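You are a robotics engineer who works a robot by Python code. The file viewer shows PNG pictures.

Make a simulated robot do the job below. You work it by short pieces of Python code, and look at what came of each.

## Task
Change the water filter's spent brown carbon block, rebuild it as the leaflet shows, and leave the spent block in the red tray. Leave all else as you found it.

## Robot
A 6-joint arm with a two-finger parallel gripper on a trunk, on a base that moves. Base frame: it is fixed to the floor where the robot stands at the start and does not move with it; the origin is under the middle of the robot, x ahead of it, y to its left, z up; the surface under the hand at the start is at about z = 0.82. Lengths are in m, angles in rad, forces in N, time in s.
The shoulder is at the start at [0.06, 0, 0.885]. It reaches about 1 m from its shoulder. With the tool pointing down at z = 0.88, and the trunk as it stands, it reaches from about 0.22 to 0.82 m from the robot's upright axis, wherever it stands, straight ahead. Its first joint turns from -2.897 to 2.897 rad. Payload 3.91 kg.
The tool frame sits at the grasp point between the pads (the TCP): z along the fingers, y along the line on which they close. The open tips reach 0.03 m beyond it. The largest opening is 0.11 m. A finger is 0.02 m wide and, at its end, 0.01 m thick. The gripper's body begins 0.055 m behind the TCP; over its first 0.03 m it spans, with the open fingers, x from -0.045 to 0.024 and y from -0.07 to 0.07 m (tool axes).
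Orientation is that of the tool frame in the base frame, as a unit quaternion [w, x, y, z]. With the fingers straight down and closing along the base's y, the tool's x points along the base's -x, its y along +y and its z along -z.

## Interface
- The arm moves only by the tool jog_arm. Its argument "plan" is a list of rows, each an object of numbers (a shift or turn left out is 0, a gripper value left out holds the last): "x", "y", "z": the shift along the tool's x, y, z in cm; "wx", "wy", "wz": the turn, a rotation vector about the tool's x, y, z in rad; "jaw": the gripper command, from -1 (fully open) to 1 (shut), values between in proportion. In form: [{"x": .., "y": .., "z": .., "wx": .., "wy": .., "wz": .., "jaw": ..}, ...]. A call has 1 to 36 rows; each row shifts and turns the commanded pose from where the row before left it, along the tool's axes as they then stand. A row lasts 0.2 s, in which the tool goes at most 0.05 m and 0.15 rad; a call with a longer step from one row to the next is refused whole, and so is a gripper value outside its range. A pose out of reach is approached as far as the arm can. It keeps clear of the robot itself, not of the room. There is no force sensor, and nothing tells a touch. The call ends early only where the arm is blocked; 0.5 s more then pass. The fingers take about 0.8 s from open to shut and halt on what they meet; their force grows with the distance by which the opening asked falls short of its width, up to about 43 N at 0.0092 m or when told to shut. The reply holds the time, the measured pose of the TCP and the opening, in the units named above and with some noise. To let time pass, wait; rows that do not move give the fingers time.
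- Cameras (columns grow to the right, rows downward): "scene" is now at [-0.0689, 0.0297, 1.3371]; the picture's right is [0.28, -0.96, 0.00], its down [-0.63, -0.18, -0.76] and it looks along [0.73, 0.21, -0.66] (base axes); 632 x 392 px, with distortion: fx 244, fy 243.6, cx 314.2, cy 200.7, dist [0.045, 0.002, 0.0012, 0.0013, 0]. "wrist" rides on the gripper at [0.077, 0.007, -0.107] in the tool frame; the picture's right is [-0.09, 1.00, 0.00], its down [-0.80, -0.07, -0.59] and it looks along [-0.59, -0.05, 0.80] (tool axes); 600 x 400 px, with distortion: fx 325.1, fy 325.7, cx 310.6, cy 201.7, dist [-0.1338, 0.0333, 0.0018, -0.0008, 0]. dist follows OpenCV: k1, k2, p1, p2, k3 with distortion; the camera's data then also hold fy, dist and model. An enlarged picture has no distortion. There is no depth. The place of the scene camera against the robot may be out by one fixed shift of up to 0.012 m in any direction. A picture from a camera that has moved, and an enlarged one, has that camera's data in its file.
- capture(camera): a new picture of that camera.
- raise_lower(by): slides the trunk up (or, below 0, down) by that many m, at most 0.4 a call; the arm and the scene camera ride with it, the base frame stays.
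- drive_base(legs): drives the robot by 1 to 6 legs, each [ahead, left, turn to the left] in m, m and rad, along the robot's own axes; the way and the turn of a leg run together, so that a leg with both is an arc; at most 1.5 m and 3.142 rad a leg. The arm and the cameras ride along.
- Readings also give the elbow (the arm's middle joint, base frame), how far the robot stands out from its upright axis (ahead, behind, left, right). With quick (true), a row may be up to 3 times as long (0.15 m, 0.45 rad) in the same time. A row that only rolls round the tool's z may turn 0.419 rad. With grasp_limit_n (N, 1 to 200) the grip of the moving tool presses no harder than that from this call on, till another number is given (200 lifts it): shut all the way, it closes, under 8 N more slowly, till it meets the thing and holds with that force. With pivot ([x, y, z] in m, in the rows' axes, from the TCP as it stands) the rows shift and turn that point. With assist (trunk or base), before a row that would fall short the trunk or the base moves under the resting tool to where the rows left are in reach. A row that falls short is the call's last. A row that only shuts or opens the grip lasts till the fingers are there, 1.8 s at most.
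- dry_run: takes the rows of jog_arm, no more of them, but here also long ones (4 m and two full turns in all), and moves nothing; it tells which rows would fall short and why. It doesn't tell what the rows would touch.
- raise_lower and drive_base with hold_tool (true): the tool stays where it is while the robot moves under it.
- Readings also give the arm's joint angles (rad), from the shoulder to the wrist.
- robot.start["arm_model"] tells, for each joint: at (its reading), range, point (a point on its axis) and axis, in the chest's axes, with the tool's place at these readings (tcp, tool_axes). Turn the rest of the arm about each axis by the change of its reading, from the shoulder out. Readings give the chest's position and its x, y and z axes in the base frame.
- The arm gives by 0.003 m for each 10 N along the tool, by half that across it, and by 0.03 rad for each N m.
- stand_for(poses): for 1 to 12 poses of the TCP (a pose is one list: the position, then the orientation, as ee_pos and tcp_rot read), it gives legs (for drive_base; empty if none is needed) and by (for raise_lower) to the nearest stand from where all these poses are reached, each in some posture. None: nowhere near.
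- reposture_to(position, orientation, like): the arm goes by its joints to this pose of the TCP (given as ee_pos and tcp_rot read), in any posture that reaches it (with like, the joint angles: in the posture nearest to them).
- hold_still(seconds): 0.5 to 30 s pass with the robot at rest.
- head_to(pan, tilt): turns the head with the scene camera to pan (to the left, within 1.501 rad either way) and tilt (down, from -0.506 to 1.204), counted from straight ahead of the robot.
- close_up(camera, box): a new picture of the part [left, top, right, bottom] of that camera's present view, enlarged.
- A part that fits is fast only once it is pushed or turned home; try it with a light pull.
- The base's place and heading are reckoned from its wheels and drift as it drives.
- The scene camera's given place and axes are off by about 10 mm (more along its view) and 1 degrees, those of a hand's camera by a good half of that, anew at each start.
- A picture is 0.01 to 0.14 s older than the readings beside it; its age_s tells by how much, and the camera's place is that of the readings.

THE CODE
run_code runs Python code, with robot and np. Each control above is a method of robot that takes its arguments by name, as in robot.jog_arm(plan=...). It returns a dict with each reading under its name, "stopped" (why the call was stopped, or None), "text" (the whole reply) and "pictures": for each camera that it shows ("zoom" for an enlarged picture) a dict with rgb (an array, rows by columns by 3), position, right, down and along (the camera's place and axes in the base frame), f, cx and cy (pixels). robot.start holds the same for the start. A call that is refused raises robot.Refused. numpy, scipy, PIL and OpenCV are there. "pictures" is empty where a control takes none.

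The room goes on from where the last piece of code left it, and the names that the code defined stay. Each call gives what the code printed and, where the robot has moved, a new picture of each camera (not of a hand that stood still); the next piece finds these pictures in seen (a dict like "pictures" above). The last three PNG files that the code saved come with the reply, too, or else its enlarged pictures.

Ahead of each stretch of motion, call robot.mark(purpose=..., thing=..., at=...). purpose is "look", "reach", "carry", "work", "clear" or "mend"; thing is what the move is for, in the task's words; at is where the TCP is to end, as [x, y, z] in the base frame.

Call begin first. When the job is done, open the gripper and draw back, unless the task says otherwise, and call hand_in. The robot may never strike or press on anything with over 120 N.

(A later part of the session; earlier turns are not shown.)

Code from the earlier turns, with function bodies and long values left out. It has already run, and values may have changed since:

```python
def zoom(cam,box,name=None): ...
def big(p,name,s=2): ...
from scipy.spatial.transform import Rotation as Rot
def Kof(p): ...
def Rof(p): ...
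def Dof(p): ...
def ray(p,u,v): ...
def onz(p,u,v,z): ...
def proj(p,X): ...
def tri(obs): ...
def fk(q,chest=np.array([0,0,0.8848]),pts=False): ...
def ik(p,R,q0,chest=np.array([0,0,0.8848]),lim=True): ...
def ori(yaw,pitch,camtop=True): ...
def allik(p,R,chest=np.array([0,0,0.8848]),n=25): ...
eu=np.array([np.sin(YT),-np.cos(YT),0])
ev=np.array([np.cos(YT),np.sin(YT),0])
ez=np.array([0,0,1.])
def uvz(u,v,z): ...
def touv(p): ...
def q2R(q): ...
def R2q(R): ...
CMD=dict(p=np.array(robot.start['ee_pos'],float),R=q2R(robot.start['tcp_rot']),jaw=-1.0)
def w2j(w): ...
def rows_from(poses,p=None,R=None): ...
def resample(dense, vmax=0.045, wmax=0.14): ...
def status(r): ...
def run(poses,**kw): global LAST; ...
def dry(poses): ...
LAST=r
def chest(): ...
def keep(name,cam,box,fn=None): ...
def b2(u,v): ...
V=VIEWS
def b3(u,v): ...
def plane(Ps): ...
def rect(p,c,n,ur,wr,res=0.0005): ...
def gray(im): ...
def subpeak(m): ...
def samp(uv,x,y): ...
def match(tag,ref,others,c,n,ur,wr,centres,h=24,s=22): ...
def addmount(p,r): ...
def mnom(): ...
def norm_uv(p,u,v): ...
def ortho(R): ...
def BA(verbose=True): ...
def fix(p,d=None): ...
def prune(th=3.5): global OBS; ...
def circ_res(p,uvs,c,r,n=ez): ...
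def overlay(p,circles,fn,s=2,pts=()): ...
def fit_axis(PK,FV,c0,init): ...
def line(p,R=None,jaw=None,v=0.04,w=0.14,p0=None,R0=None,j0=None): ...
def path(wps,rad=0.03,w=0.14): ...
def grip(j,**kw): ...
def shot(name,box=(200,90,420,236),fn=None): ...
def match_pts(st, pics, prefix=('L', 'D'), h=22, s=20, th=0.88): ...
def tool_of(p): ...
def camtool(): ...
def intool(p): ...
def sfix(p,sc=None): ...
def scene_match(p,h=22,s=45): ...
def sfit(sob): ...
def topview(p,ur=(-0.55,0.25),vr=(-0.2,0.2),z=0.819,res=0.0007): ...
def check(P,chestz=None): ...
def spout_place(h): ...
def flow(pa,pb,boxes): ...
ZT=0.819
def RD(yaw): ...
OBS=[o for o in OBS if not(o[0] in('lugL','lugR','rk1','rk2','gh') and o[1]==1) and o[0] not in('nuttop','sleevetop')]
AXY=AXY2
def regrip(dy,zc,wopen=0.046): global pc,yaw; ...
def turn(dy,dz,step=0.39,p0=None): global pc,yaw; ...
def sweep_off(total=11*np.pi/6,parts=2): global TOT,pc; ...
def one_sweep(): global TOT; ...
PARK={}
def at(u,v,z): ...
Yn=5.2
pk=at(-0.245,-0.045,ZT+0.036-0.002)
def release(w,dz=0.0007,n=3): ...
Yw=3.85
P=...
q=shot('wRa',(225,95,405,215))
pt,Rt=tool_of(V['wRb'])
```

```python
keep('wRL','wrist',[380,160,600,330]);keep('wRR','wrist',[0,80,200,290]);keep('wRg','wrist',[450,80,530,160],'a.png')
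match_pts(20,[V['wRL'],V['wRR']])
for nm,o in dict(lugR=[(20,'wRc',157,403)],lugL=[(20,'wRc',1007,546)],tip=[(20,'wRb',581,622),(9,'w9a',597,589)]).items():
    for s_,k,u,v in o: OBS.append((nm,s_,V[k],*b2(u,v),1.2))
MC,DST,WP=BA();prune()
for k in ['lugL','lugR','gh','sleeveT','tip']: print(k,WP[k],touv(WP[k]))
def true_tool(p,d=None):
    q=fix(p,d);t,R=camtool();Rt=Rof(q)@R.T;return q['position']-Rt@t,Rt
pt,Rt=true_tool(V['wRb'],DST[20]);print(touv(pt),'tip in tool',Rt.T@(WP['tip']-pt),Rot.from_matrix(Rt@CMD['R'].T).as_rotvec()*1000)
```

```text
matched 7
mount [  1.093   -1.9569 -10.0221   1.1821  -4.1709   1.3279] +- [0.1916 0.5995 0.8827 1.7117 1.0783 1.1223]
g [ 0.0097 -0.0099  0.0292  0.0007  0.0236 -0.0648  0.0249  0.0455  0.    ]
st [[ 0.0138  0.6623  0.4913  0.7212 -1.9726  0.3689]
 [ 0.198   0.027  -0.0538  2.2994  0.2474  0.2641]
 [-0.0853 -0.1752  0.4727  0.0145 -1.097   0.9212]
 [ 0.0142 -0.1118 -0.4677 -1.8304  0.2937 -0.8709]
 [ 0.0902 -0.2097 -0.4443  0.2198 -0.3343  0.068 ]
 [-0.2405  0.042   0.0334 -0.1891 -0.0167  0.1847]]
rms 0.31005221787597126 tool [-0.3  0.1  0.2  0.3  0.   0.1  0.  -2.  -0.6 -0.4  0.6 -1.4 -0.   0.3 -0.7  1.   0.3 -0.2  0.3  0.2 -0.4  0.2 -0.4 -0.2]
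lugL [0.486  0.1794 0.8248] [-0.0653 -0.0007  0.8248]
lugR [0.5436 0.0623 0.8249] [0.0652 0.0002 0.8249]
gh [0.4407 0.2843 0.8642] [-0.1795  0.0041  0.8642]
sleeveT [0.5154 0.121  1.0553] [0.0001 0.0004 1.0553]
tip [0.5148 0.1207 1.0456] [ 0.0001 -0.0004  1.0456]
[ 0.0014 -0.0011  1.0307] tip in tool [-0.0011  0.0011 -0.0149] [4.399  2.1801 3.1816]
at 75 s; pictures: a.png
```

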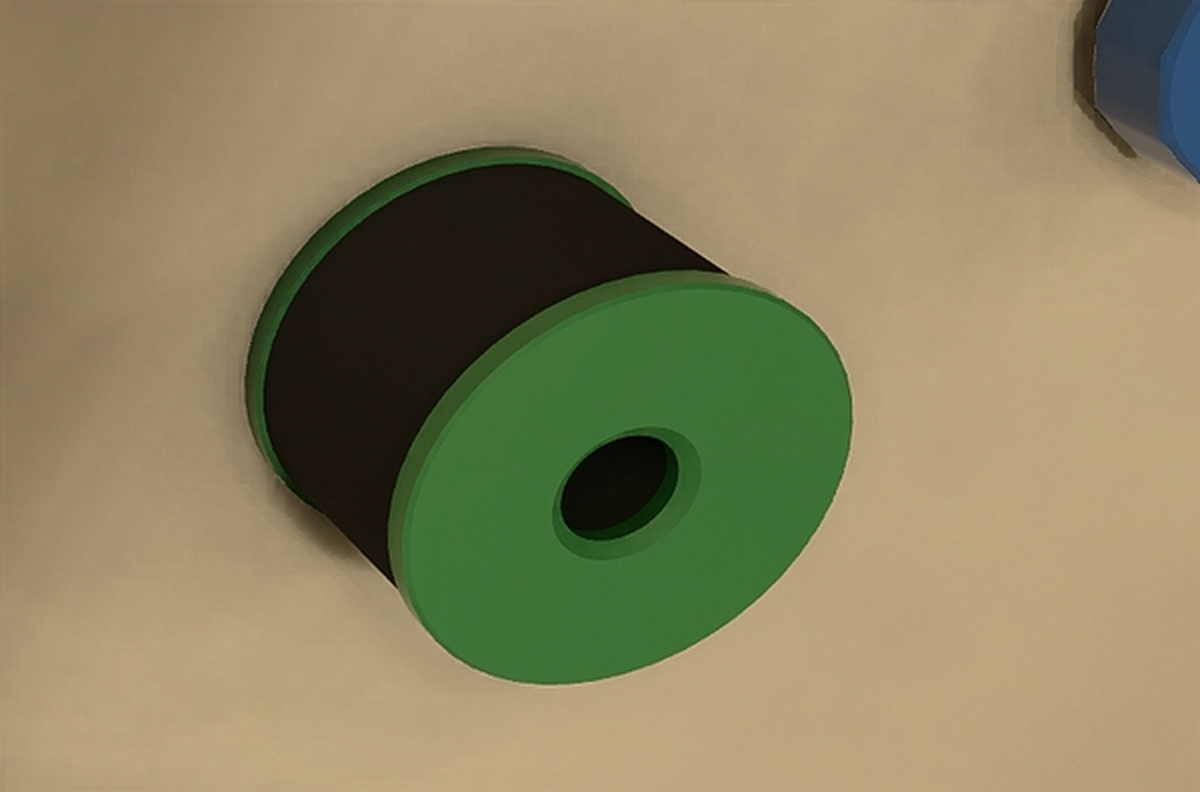

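```python
F=np.r_[0.5150,0.1208,0.];AXY=F[:2].copy()
def now(pr=True):
    w=robot.capture(camera='wrist')['pictures']['wrist'];pt,Rt=tool_of(w)
    if pr: print('true uvz',touv(pt),'err mm (u,v,z)',(np.array([(pt-CMD['p'])@eu,(pt-CMD['p'])@ev,(pt-CMD['p'])[2]])*1000).round(1),'tilt mrad',(Rot.from_matrix(Rt@CMD['R'].T).as_rotvec()*1000).round(1))
    return pt,Rt,w
pg=at(-0.001,0.0006,1.030)
run([(pg,CMD['R'],None),(pg,CMD['R'],1.0)],grasp_limit_n=20)
now();shot('wSa',(225,95,405,215),'a.png')
robot.mark(purpose='carry',thing='black washer: set it on the table',at=at(-0.245,-0.11,ZT+0.031).tolist())
run(path([(pg+ez*0.02,None,None,0.008)]))
now();shot('wTa',(225,95,405,215),'b.png');
```

```text
t 77.4 stopped None | tcp uvz [-0.0009 -0.0005  1.0309] err mm [-1.  -0.6  0.9] rot err mrad [ 0.7 -1.9  2.8] width 0.0269 q [-0.398  0.438  1.449  0.002  1.253 -0.312] chest z 0.9859
true uvz [ 0.     -0.0016  1.0301] err mm (u,v,z) [ 1.  -2.2  0.1] tilt mrad [ 1.4 -1.5  0.6]
t 78.4 stopped None | tcp uvz [-0.0017 -0.0013  1.0521] err mm [-2.  -0.2  2.1] rot err mrad [ 0.7 -1.9  2.8] width 0.0269 q [-0.4    0.419  1.412  0.002  1.309 -0.311] chest z 0.9859
true uvz [0.0005 0.     1.0512] err mm (u,v,z) [ 1.5 -0.6  1.2] tilt mrad [ 2.4 -2.3  1.7]
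at 78 s; pictures: scene, wrist, a.png, b.png
```

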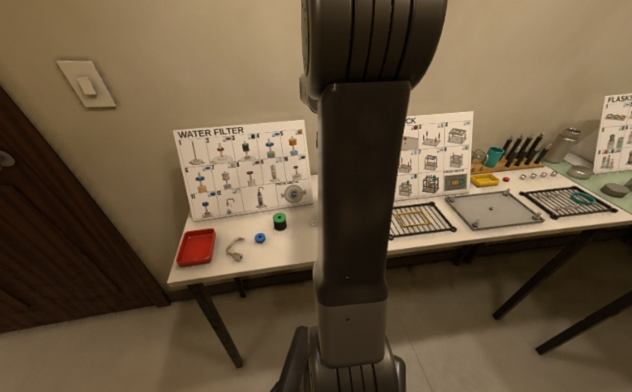

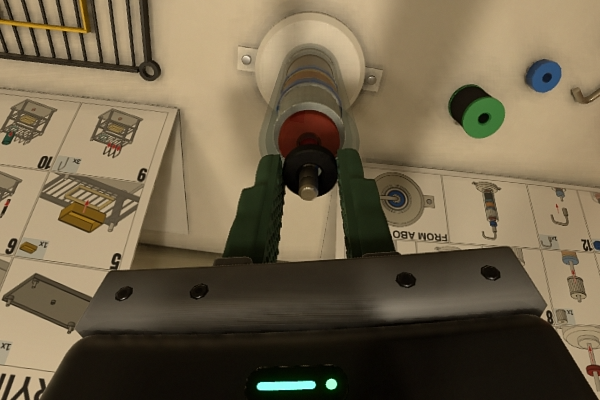

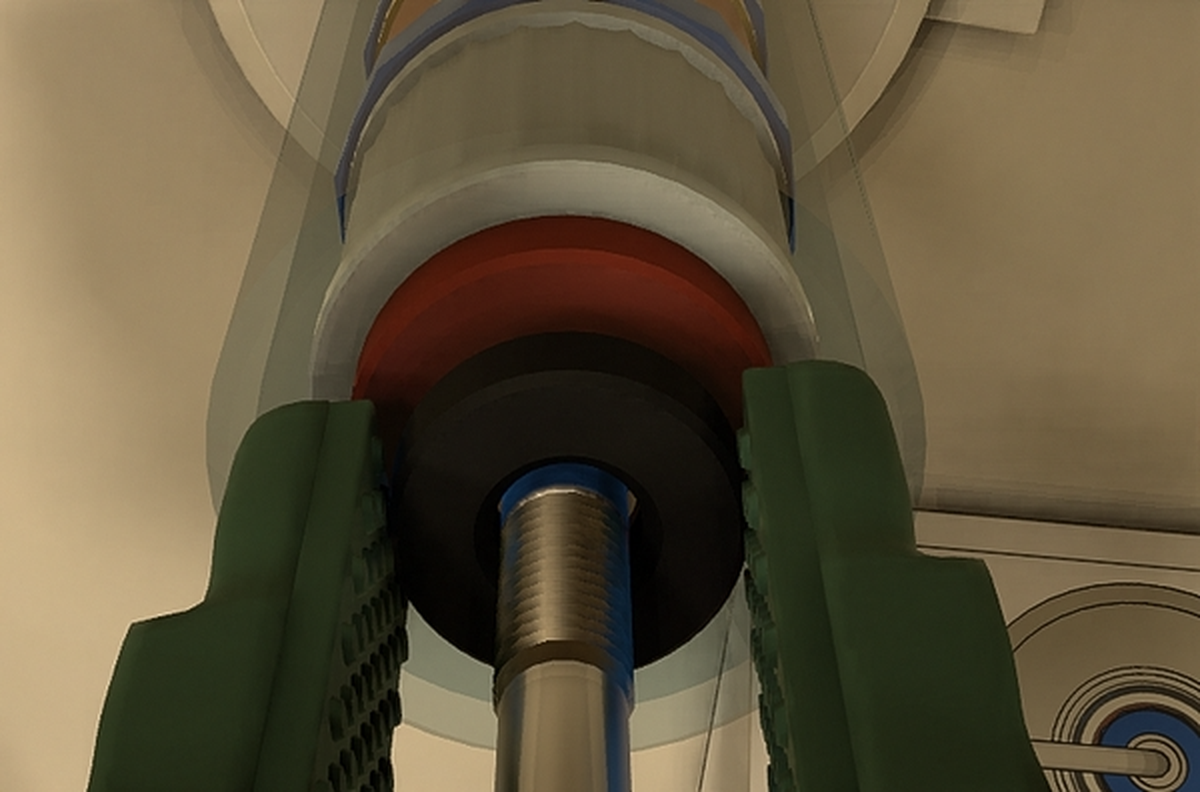

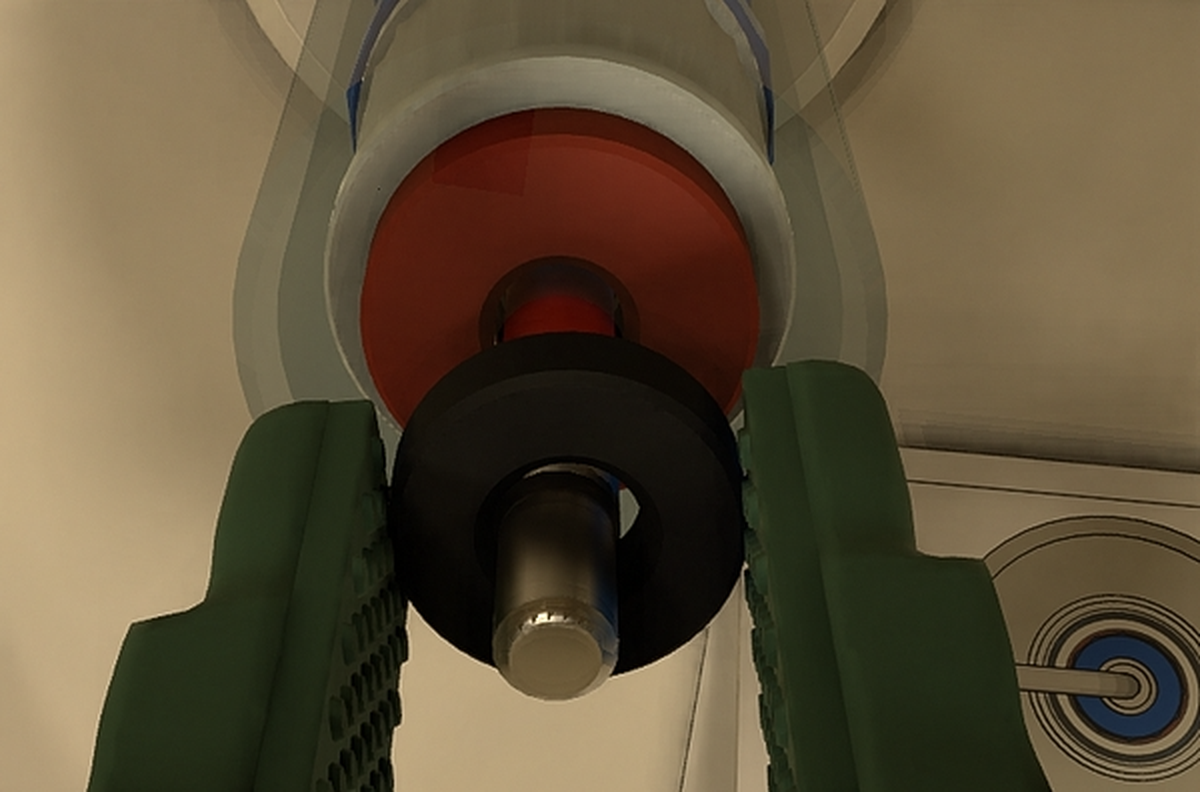

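```python
def down(pk,R,h=0.05):
    return [(pk+ez*h,R,None,0.047,0.025),(pk+ez*0.008,None,None,0.02,0),(pk,None,None,0.004)]
pk=at(-0.245,-0.11,ZT+0.031-0.0015);Yp=3.5
P=path([(at(-0.0005,0,1.10),None,None,0.015,0.012),(at(-0.12,-0.07,1.07),RD(3.7),None,0.045,0.06)]+down(pk,RD(Yp)))
check(P);run(P);now()
PARK['washer']=(pk.copy(),RD(Yp),dict(LAST))
shot('wUa',(225,95,405,215),'a.png');
```

```text
rows 17 max step 0.14 min [-1.04  0.26  1.33 -0.    0.65 -0.31  0.  ] max [-0.399  0.597  1.891  0.     1.418  0.677  0.   ]
t 82.1 stopped None | tcp uvz [-0.2454 -0.1103  0.8509] err mm [-0.5  0.2  2.4] rot err mrad [-2.3  1.6  3.4] width 0.0269 q [-1.037  0.585  1.894  0.002  0.661  0.674] chest z 0.9834
true uvz [-0.2453 -0.1117  0.8499] err mm (u,v,z) [-0.3 -1.7  1.4] tilt mrad [0.  1.4 3.5]
at 82 s; pictures: scene, wrist, a.png
```

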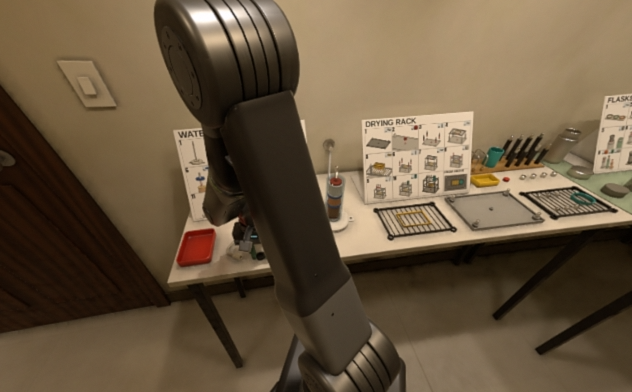

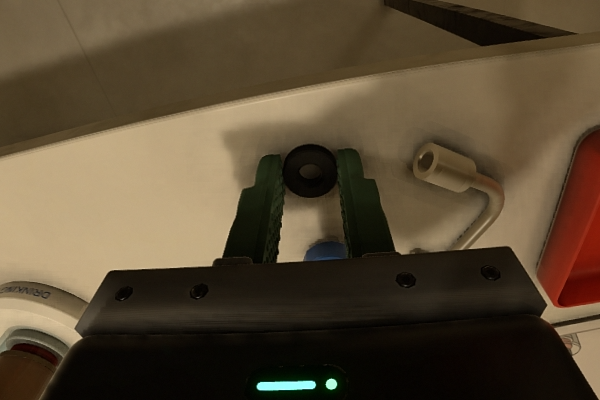

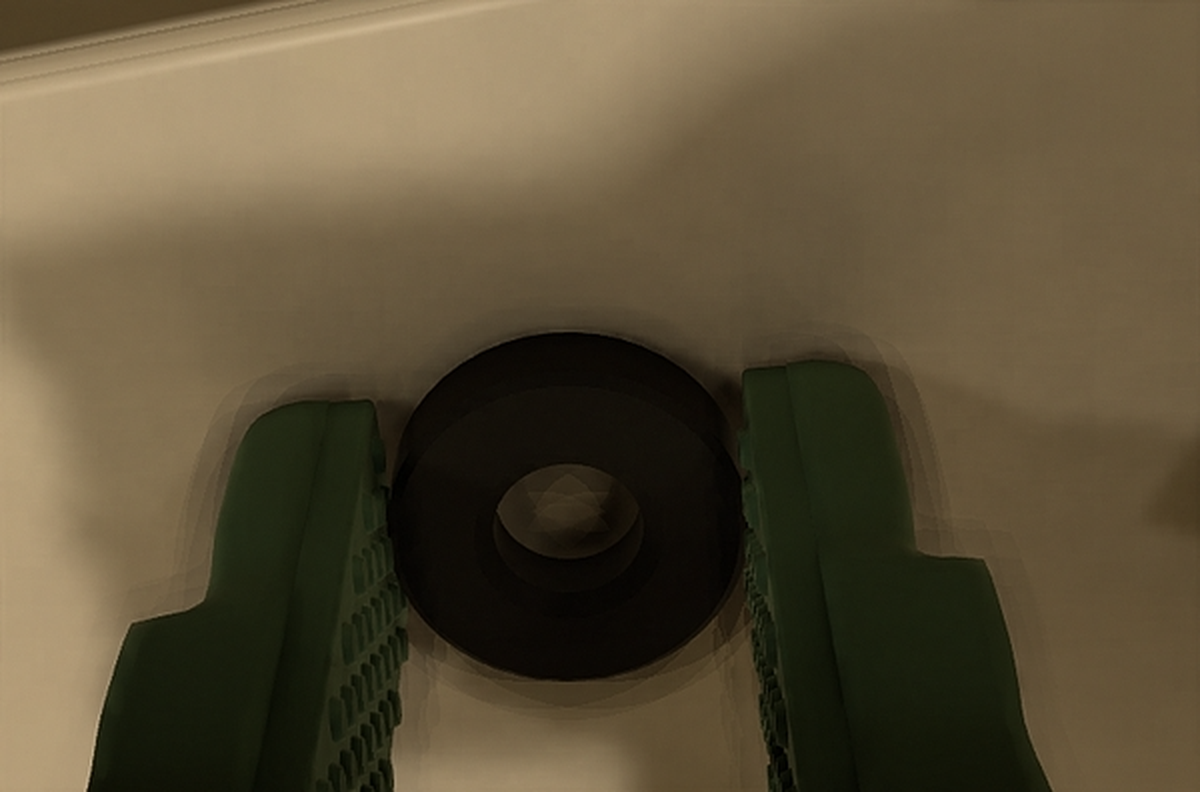

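```python
robot.mark(purpose='clear',thing='black washer',at=(pk+ez*0.06).tolist())
release(0.040)
shot('wVa',(225,95,405,215),'a.png');shot('wVs',(400,125,520,260))
Yh=2.3
robot.mark(purpose='reach',thing='clear housing of the water filter',at=at(0,0,0.999).tolist())
P=path([(pk+ez*0.06,None,None,0.03),(at(-0.13,-0.06,1.09),RD(2.8),w2j(0.078),0.047,0.06),(at(0,0,1.11),RD(Yh),None,0.045,0.025),(at(0,0,1.02),None,None,0.03,0),(at(0,0,0.999),None,None,0.012)])
check(P);run(P);now()
q=shot('wWa',(190,100,440,270));overlay(q,[(np.r_[AXY,0.998],0.029),(np.r_[AXY,1.0456],0.0032)],'b.png')
```

```text
t 83.3 stopped None | tcp uvz [-0.245  -0.1104  0.8508] err mm [-0.4 -0.2  1.6] rot err mrad [1.6 2.3 1.5] width 0.0398 q [-1.037  0.585  1.895  0.003  0.663  0.672] chest z 0.9833
rows 17 max step 0.10 min [-1.03  0.26  1.33 -0.    0.71  0.67  0.  ] max [-0.395  0.548  1.882  0.     1.448  1.24   0.   ]
t 87.2 stopped None | tcp uvz [ 0.0015 -0.0016  1.0004] err mm [-0.8 -2.1  1.4] rot err mrad [-1.   2.6  1.1] width 0.0776 q [-0.396  0.471  1.492 -0.002  1.178  1.237] chest z 0.9836
true uvz [ 0.0015 -0.0005  1.0002] err mm (u,v,z) [ 1.5 -0.5  1.2] tilt mrad [-2.   0.4  1.5]
at 87 s; pictures: scene, wrist, a.png, b.png
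```

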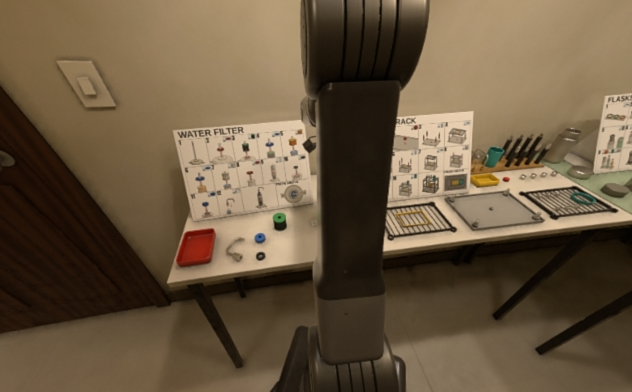

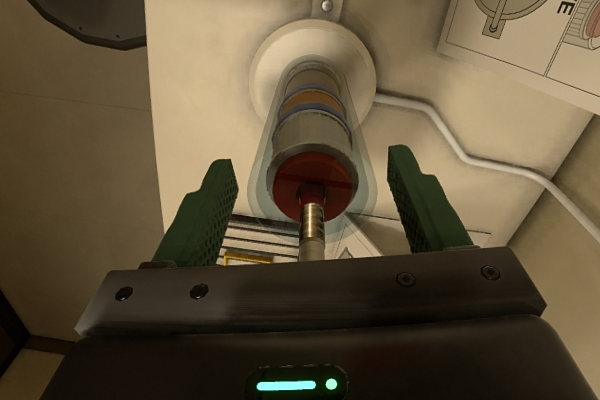

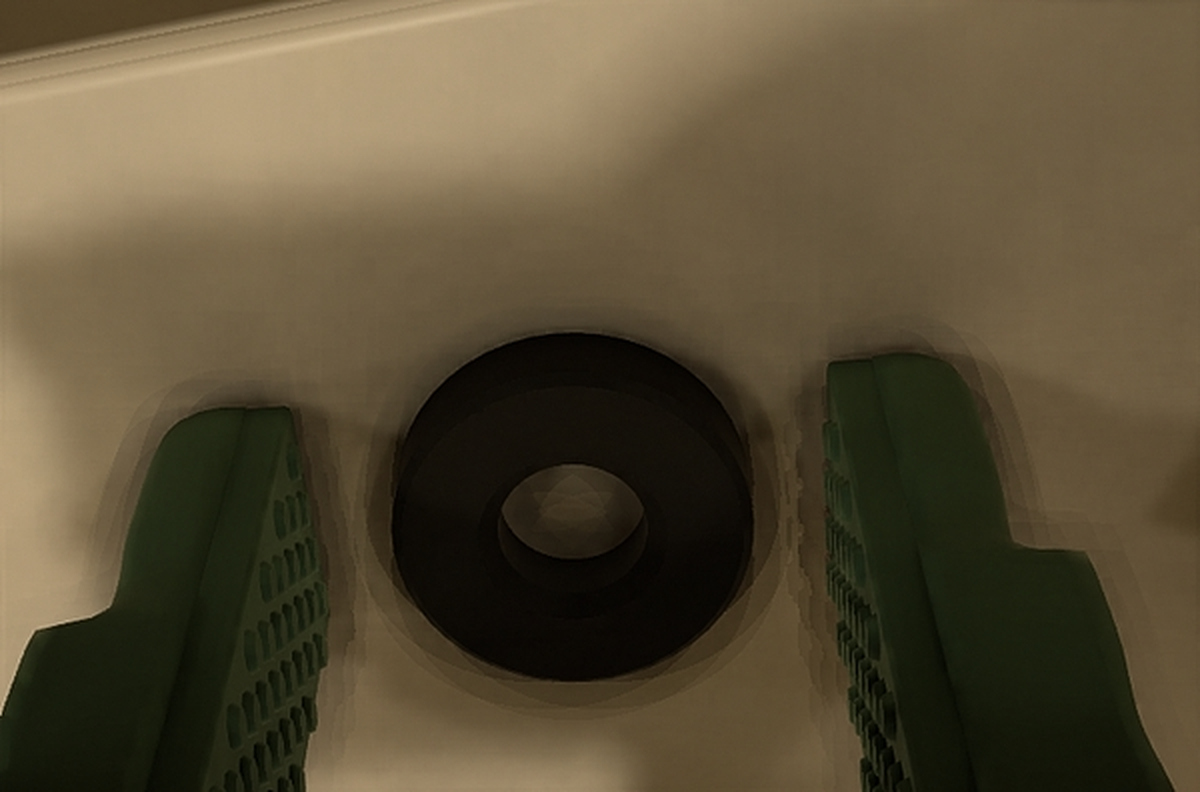

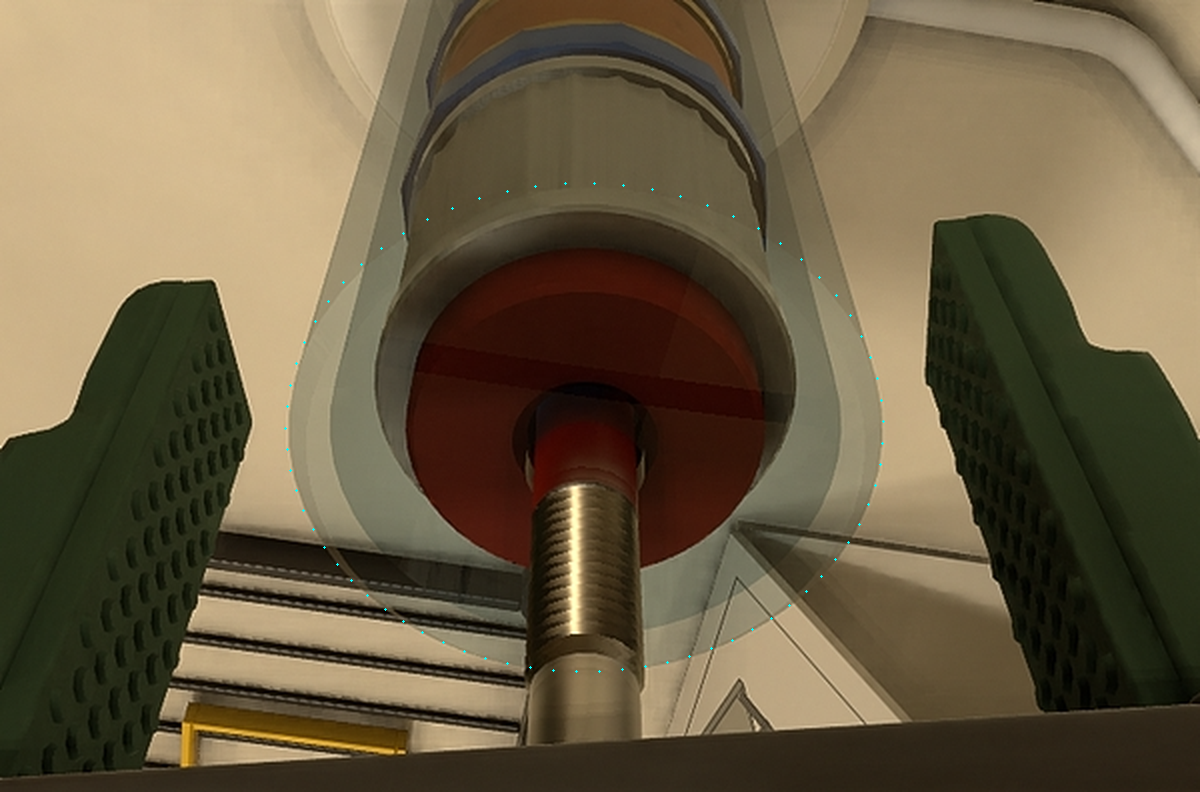

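```python
OFF=np.array([-0.001,0.0006])
def ax(z,o=None):
    o=OFF if o is None else o
    return at(o[0],o[1],z)
pg=ax(0.999)
run([(pg,CMD['R'],None),(pg,CMD['R'],1.0)],grasp_limit_n=25)
now();shot('wXa',(190,10,440,270),'a.png')
pkh=at(-0.325,0.035,ZT+(1.0002-0.841)-0.002)
robot.mark(purpose='carry',thing='clear housing: lift it off and stand it on the table',at=pkh.tolist())
run(path([(ax(1.017),None,None,0.006)]))
now();shot('wYa',(190,10,440,270),'b.png');
P=path([(ax(1.235),None,None,0.03,0.012),(at(-0.12,0.0,1.22),RD(2.1),None,0.04,0.06)]+down(pkh,RD(1.7),0.09))
check(P);print(robot.dry_run(plan=rows_from(P))['text'])
```

```text
t 88.8 stopped None | tcp uvz [0.0001 0.0003 1.0003] err mm [ 0.2 -1.2  1.3] rot err mrad [-2.8  3.5  2.9] width 0.0575 q [-0.4    0.476  1.489 -0.002  1.182  1.241] chest z 0.9836
true uvz [-0.0004  0.0004  0.9987] err mm (u,v,z) [ 0.6 -0.2 -0.3] tilt mrad [-3.1  3.8  2.8]
t 89.7 stopped None | tcp uvz [-0.0002 -0.0007  1.018 ] err mm [-0.8 -1.3  1. ] rot err mrad [-2.8  3.5  2.9] width 0.0575 q [-0.401  0.454  1.464 -0.002  1.229  1.243] chest z 0.9836
true uvz [-0.0011 -0.0016  1.018 ] err mm (u,v,z) [-0.1 -2.2  1. ] tilt mrad [-4.4  3.5  2. ]
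rows 23 max step 0.15 min [-1.01  0.34  0.99 -0.    1.22  1.24  0.  ] max [-0.401  0.666  1.433  0.     1.801  2.453  0.   ]
every row is in reach
at 90 s; pictures: scene, wrist, a.png, b.png
```

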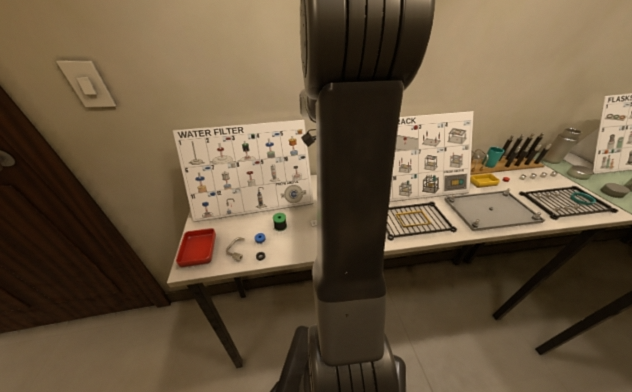

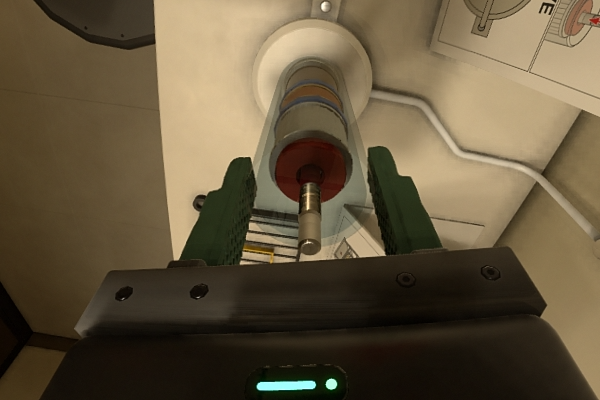

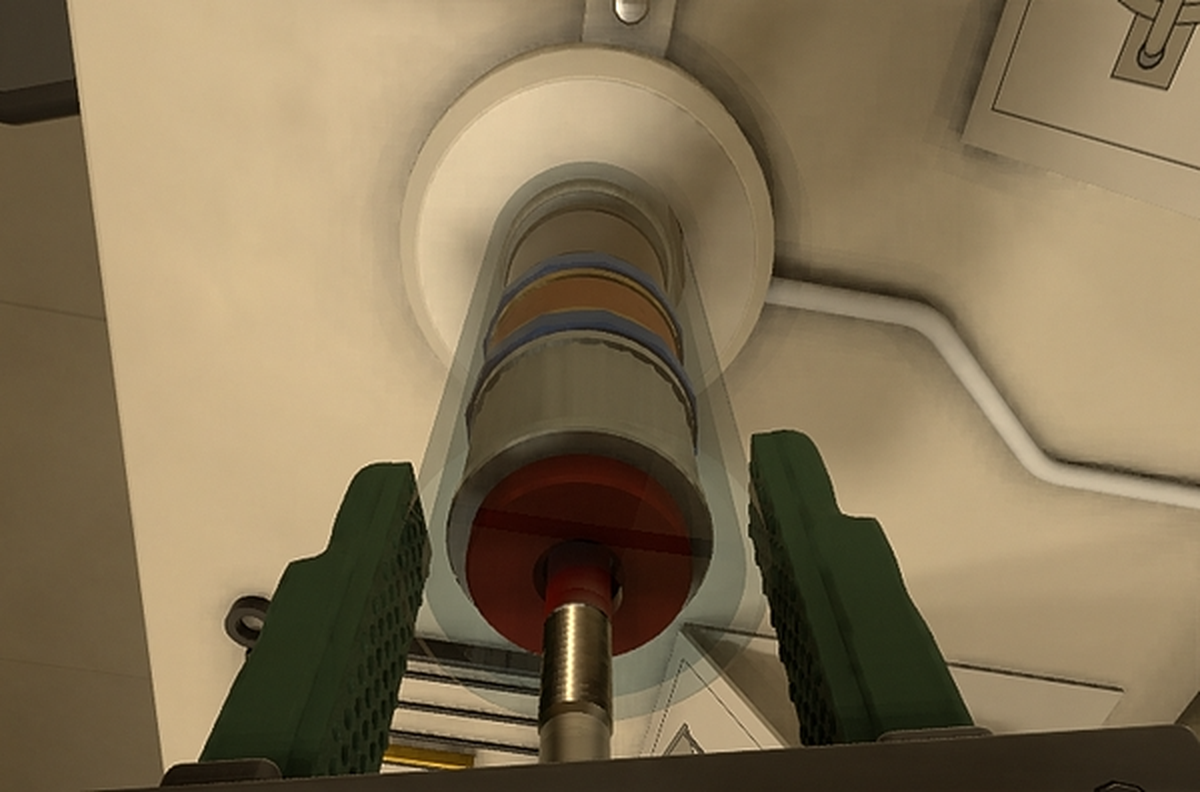

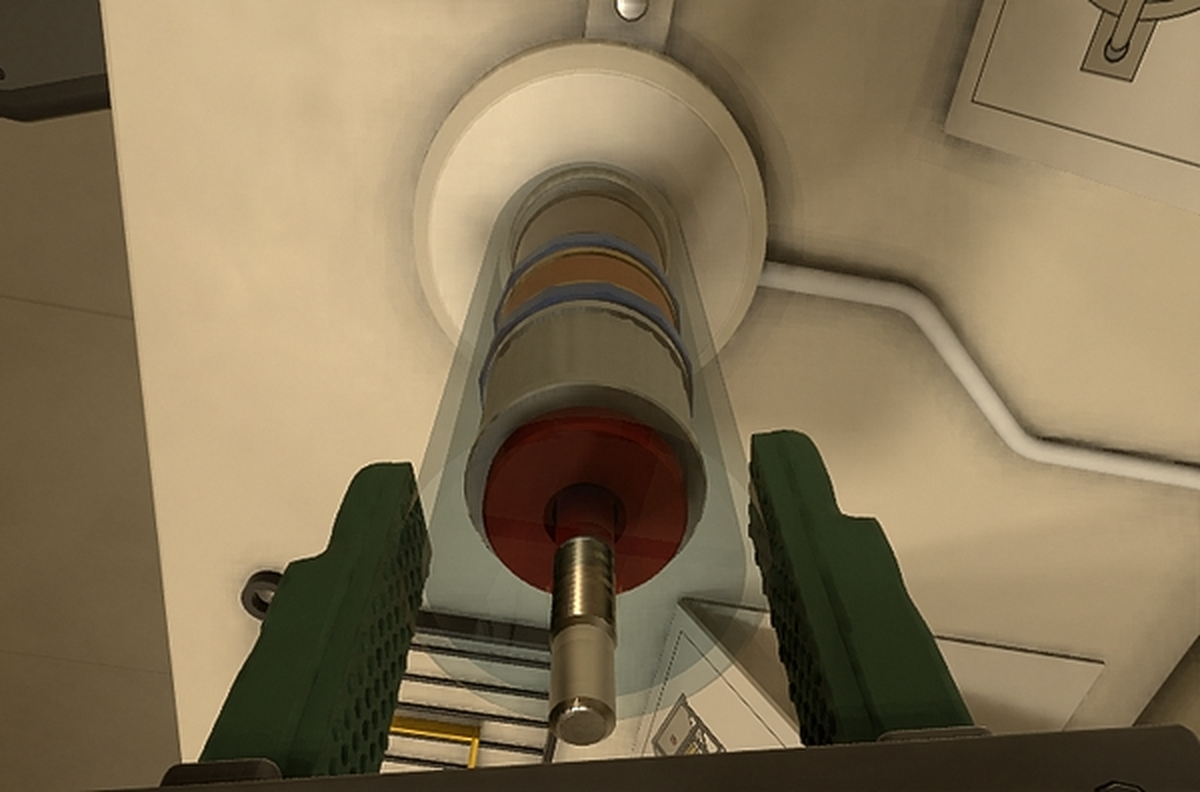

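```python
run(P);now()
PARK['housing']=(pkh.copy(),RD(1.7),dict(LAST))
shot('wZa',(190,10,440,270),'a.png');
big(zoom('scene',[305,155,370,235]),'b.png');big(zoom('scene',[195,170,285,265]),'c.png')
```

```text
t 94.6 stopped None | tcp uvz [-0.324   0.0336  0.9782] err mm [-0.9 -1.5  2. ] rot err mrad [-4.1 -1.7  5.2] width 0.0575 q [-1.012  0.658  1.267 -0.002  1.216  2.45 ] chest z 0.9844
true uvz [-0.3244  0.0341  0.978 ] err mm (u,v,z) [ 0.6 -0.9  1.8] tilt mrad [-4.4 -1.2  3.8]
at 95 s; pictures: scene, wrist, a.png, b.png, c.png
```

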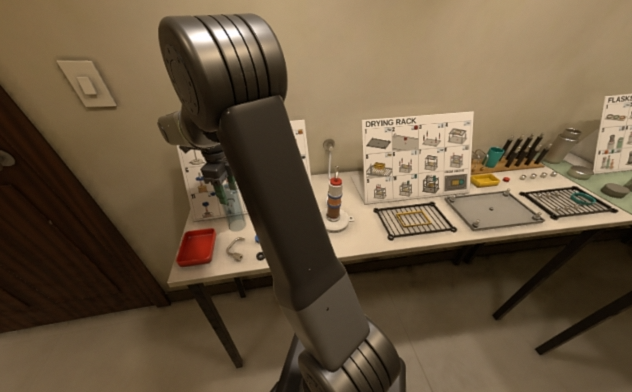

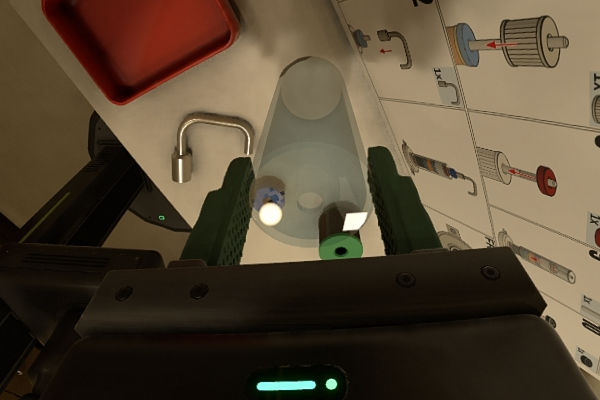

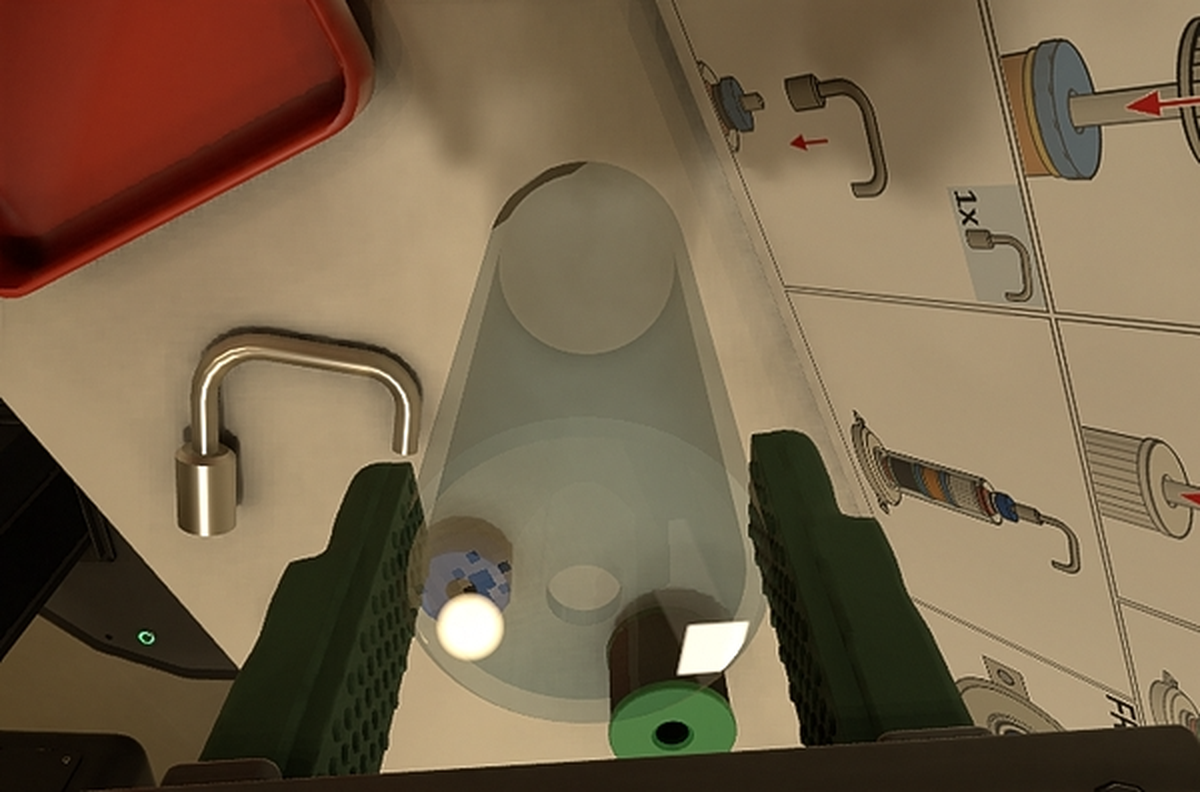

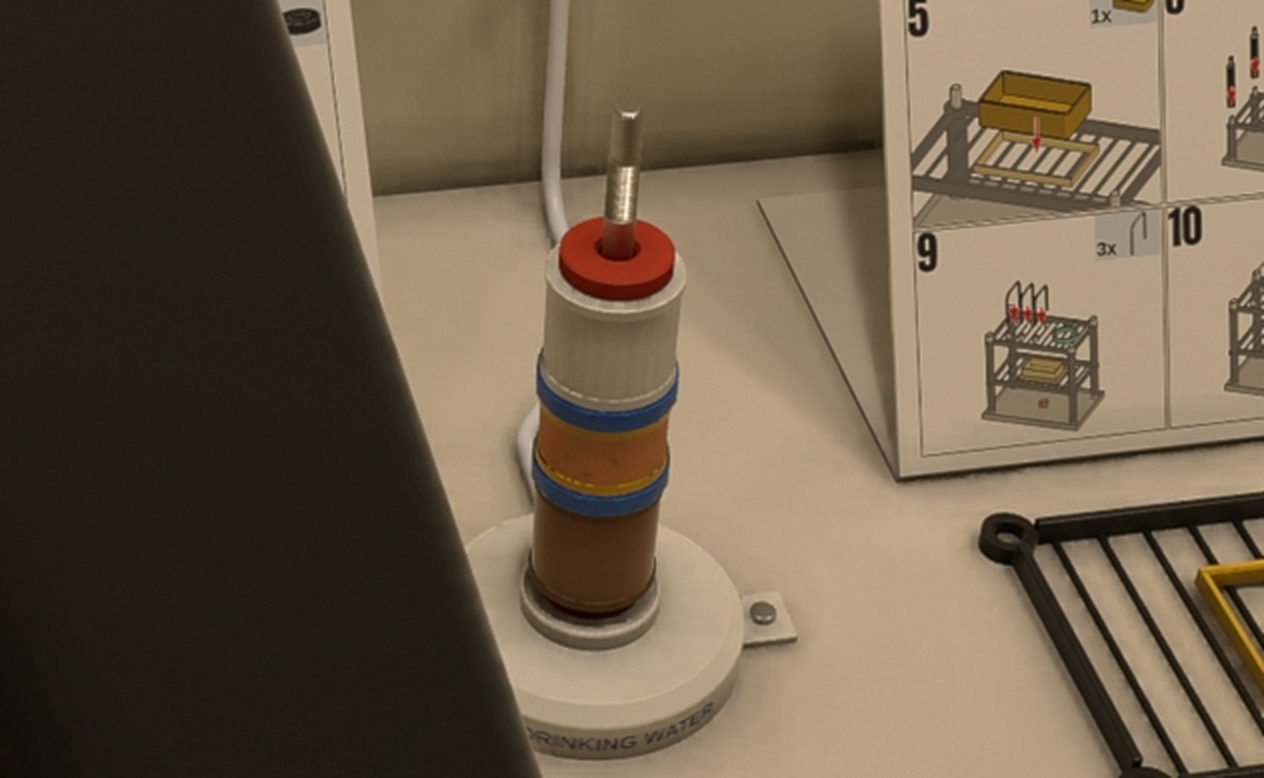

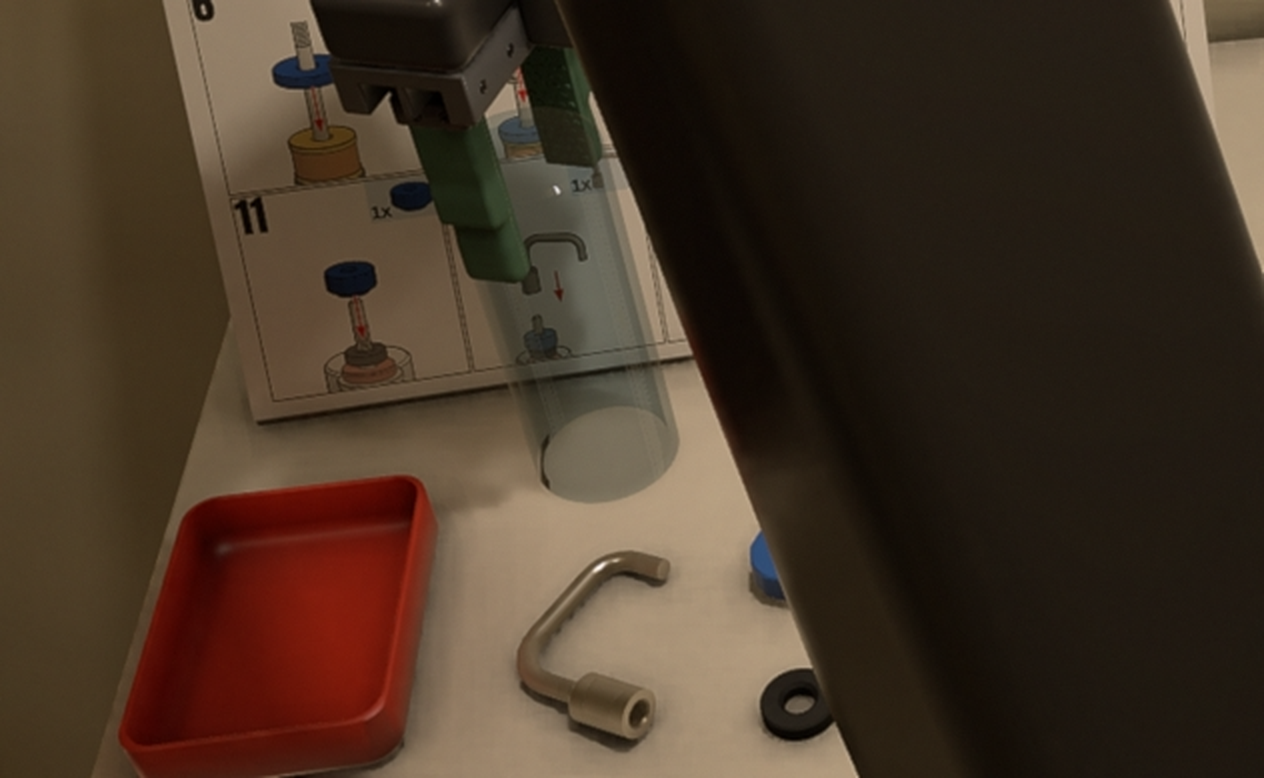

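```python
sz8b=zoom('scene',[305,155,370,235])
robot.mark(purpose='clear',thing='clear housing',at=(pkh+ez*0.07).tolist())
release(0.076)
shot('waa',(190,10,440,270),'a.png');
Yr=0.9
robot.mark(purpose='reach',thing='upper red ring of the water filter',at=ax(1.016).tolist())
P=path([(pkh+ez*0.085,None,None,0.025,0.025),(at(-0.13,0.01,1.11),RD(1.25),w2j(0.05),0.047,0.06),(ax(1.11),RD(Yr),None,0.045,0.025),(ax(1.03),None,None,0.025,0),(ax(1.016),None,None,0.008)])
check(P);run(P);now()
q=shot('wba',(225,95,405,245));overlay(q,[(np.r_[AXY,0.994],0.018),(np.r_[AXY,0.986],0.022),(np.r_[AXY,1.0456],0.0032)],'b.png')
```

```text
t 95.7 stopped None | tcp uvz [-0.3239  0.0334  0.9784] err mm [-1.  -1.7  1.5] rot err mrad [-5.6 -0.4  5.2] width 0.0764 q [-1.012  0.658  1.267 -0.002  1.218  2.45 ] chest z 0.9844
rows 17 max step 0.09 min [-1.01  0.37  1.16 -0.    1.22  2.45  0.  ] max [-0.398  0.645  1.465  0.     1.464  2.643  0.   ]
t 99.7 stopped None | tcp uvz [-0.0011 -0.0009  1.0172] err mm [-1.4 -0.6  1.2] rot err mrad [ 3.7  6.2 -2.2] width 0.0495 q [-0.398  0.456  1.463  0.003  1.227  2.639] chest z 0.9849
true uvz [-0.001  -0.0007  1.0162] err mm (u,v,z) [ 0.  -1.3  0.2] tilt mrad [ 1.7  6.  -0.2]
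at 100 s; pictures: scene, wrist, a.png, b.png
```

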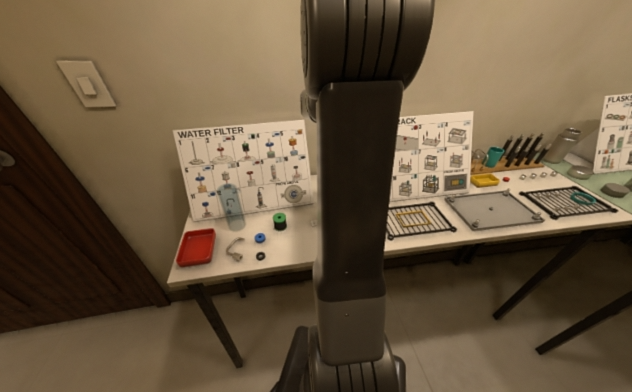

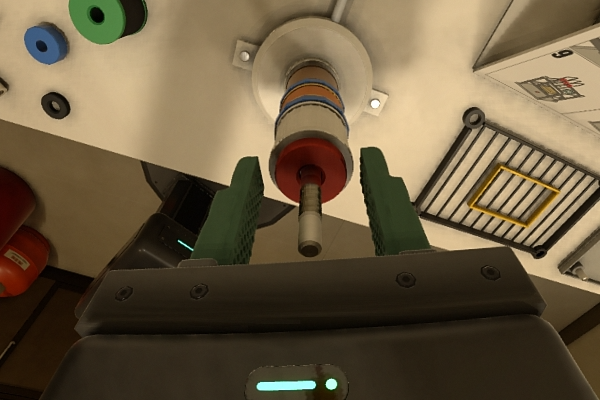

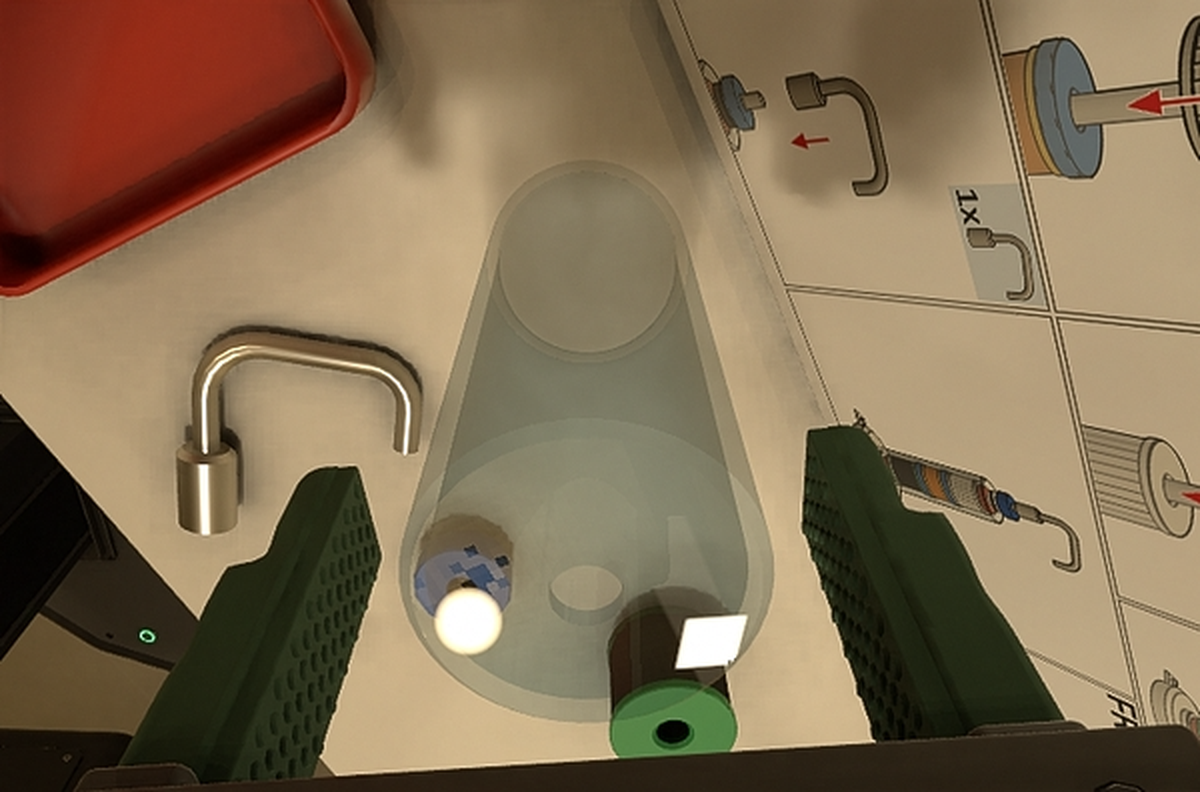

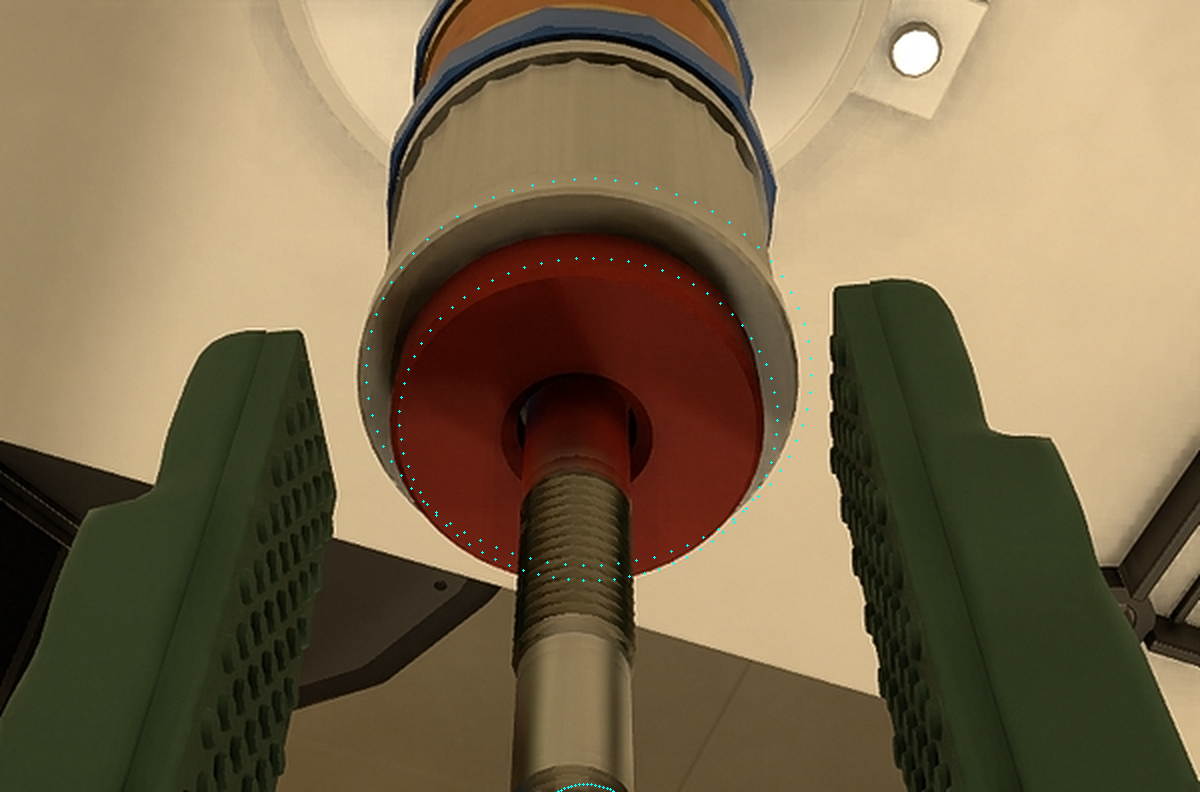

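```python
grip(1.0,grasp_limit_n=20)
shot('wca',(225,95,405,215),'a.png')
assert 0.032<LAST['width']<0.038
pk=at(-0.185,-0.095,ZT+0.031-0.0015);Yp=1.3
robot.mark(purpose='carry',thing='upper red ring: set it on the table',at=pk.tolist())
P=path([(ax(1.03),None,None,0.007,0),(ax(1.10),None,None,0.018,0.012),(at(-0.10,-0.06,1.08),RD(1.1),None,0.045,0.05)]+down(pk,RD(Yp)))
check(P);run(P);now()
PARK['red']=(pk.copy(),RD(Yp),dict(LAST))
shot('wda',(225,95,405,215),'b.png');
```

```text
t 101.4 stopped None | tcp uvz [-0.0009 -0.0007  1.0173] err mm [-1.1 -0.7  1.3] rot err mrad [ 1.8  0.9 -2.2] width 0.035 q [-0.398  0.454  1.464  0.002  1.222  2.641] chest z 0.9849
rows 19 max step 0.12 min [-0.87  0.27  1.33 -0.    0.65  2.64  0.  ] max [-0.396  0.586  1.909  0.     1.422  2.714  0.   ]
t 105.7 stopped None | tcp uvz [-0.1855 -0.0978  0.8505] err mm [-2.7 -0.8  2. ] rot err mrad [-2.4  3.2 -3. ] width 0.035 q [-0.878  0.579  1.908  0.005  0.656  2.716] chest z 0.9849
true uvz [-0.1843 -0.0948  0.8498] err mm (u,v,z) [0.7 0.2 1.3] tilt mrad [-0.2  4.  -1.4]
at 106 s; pictures: scene, wrist, a.png, b.png
```

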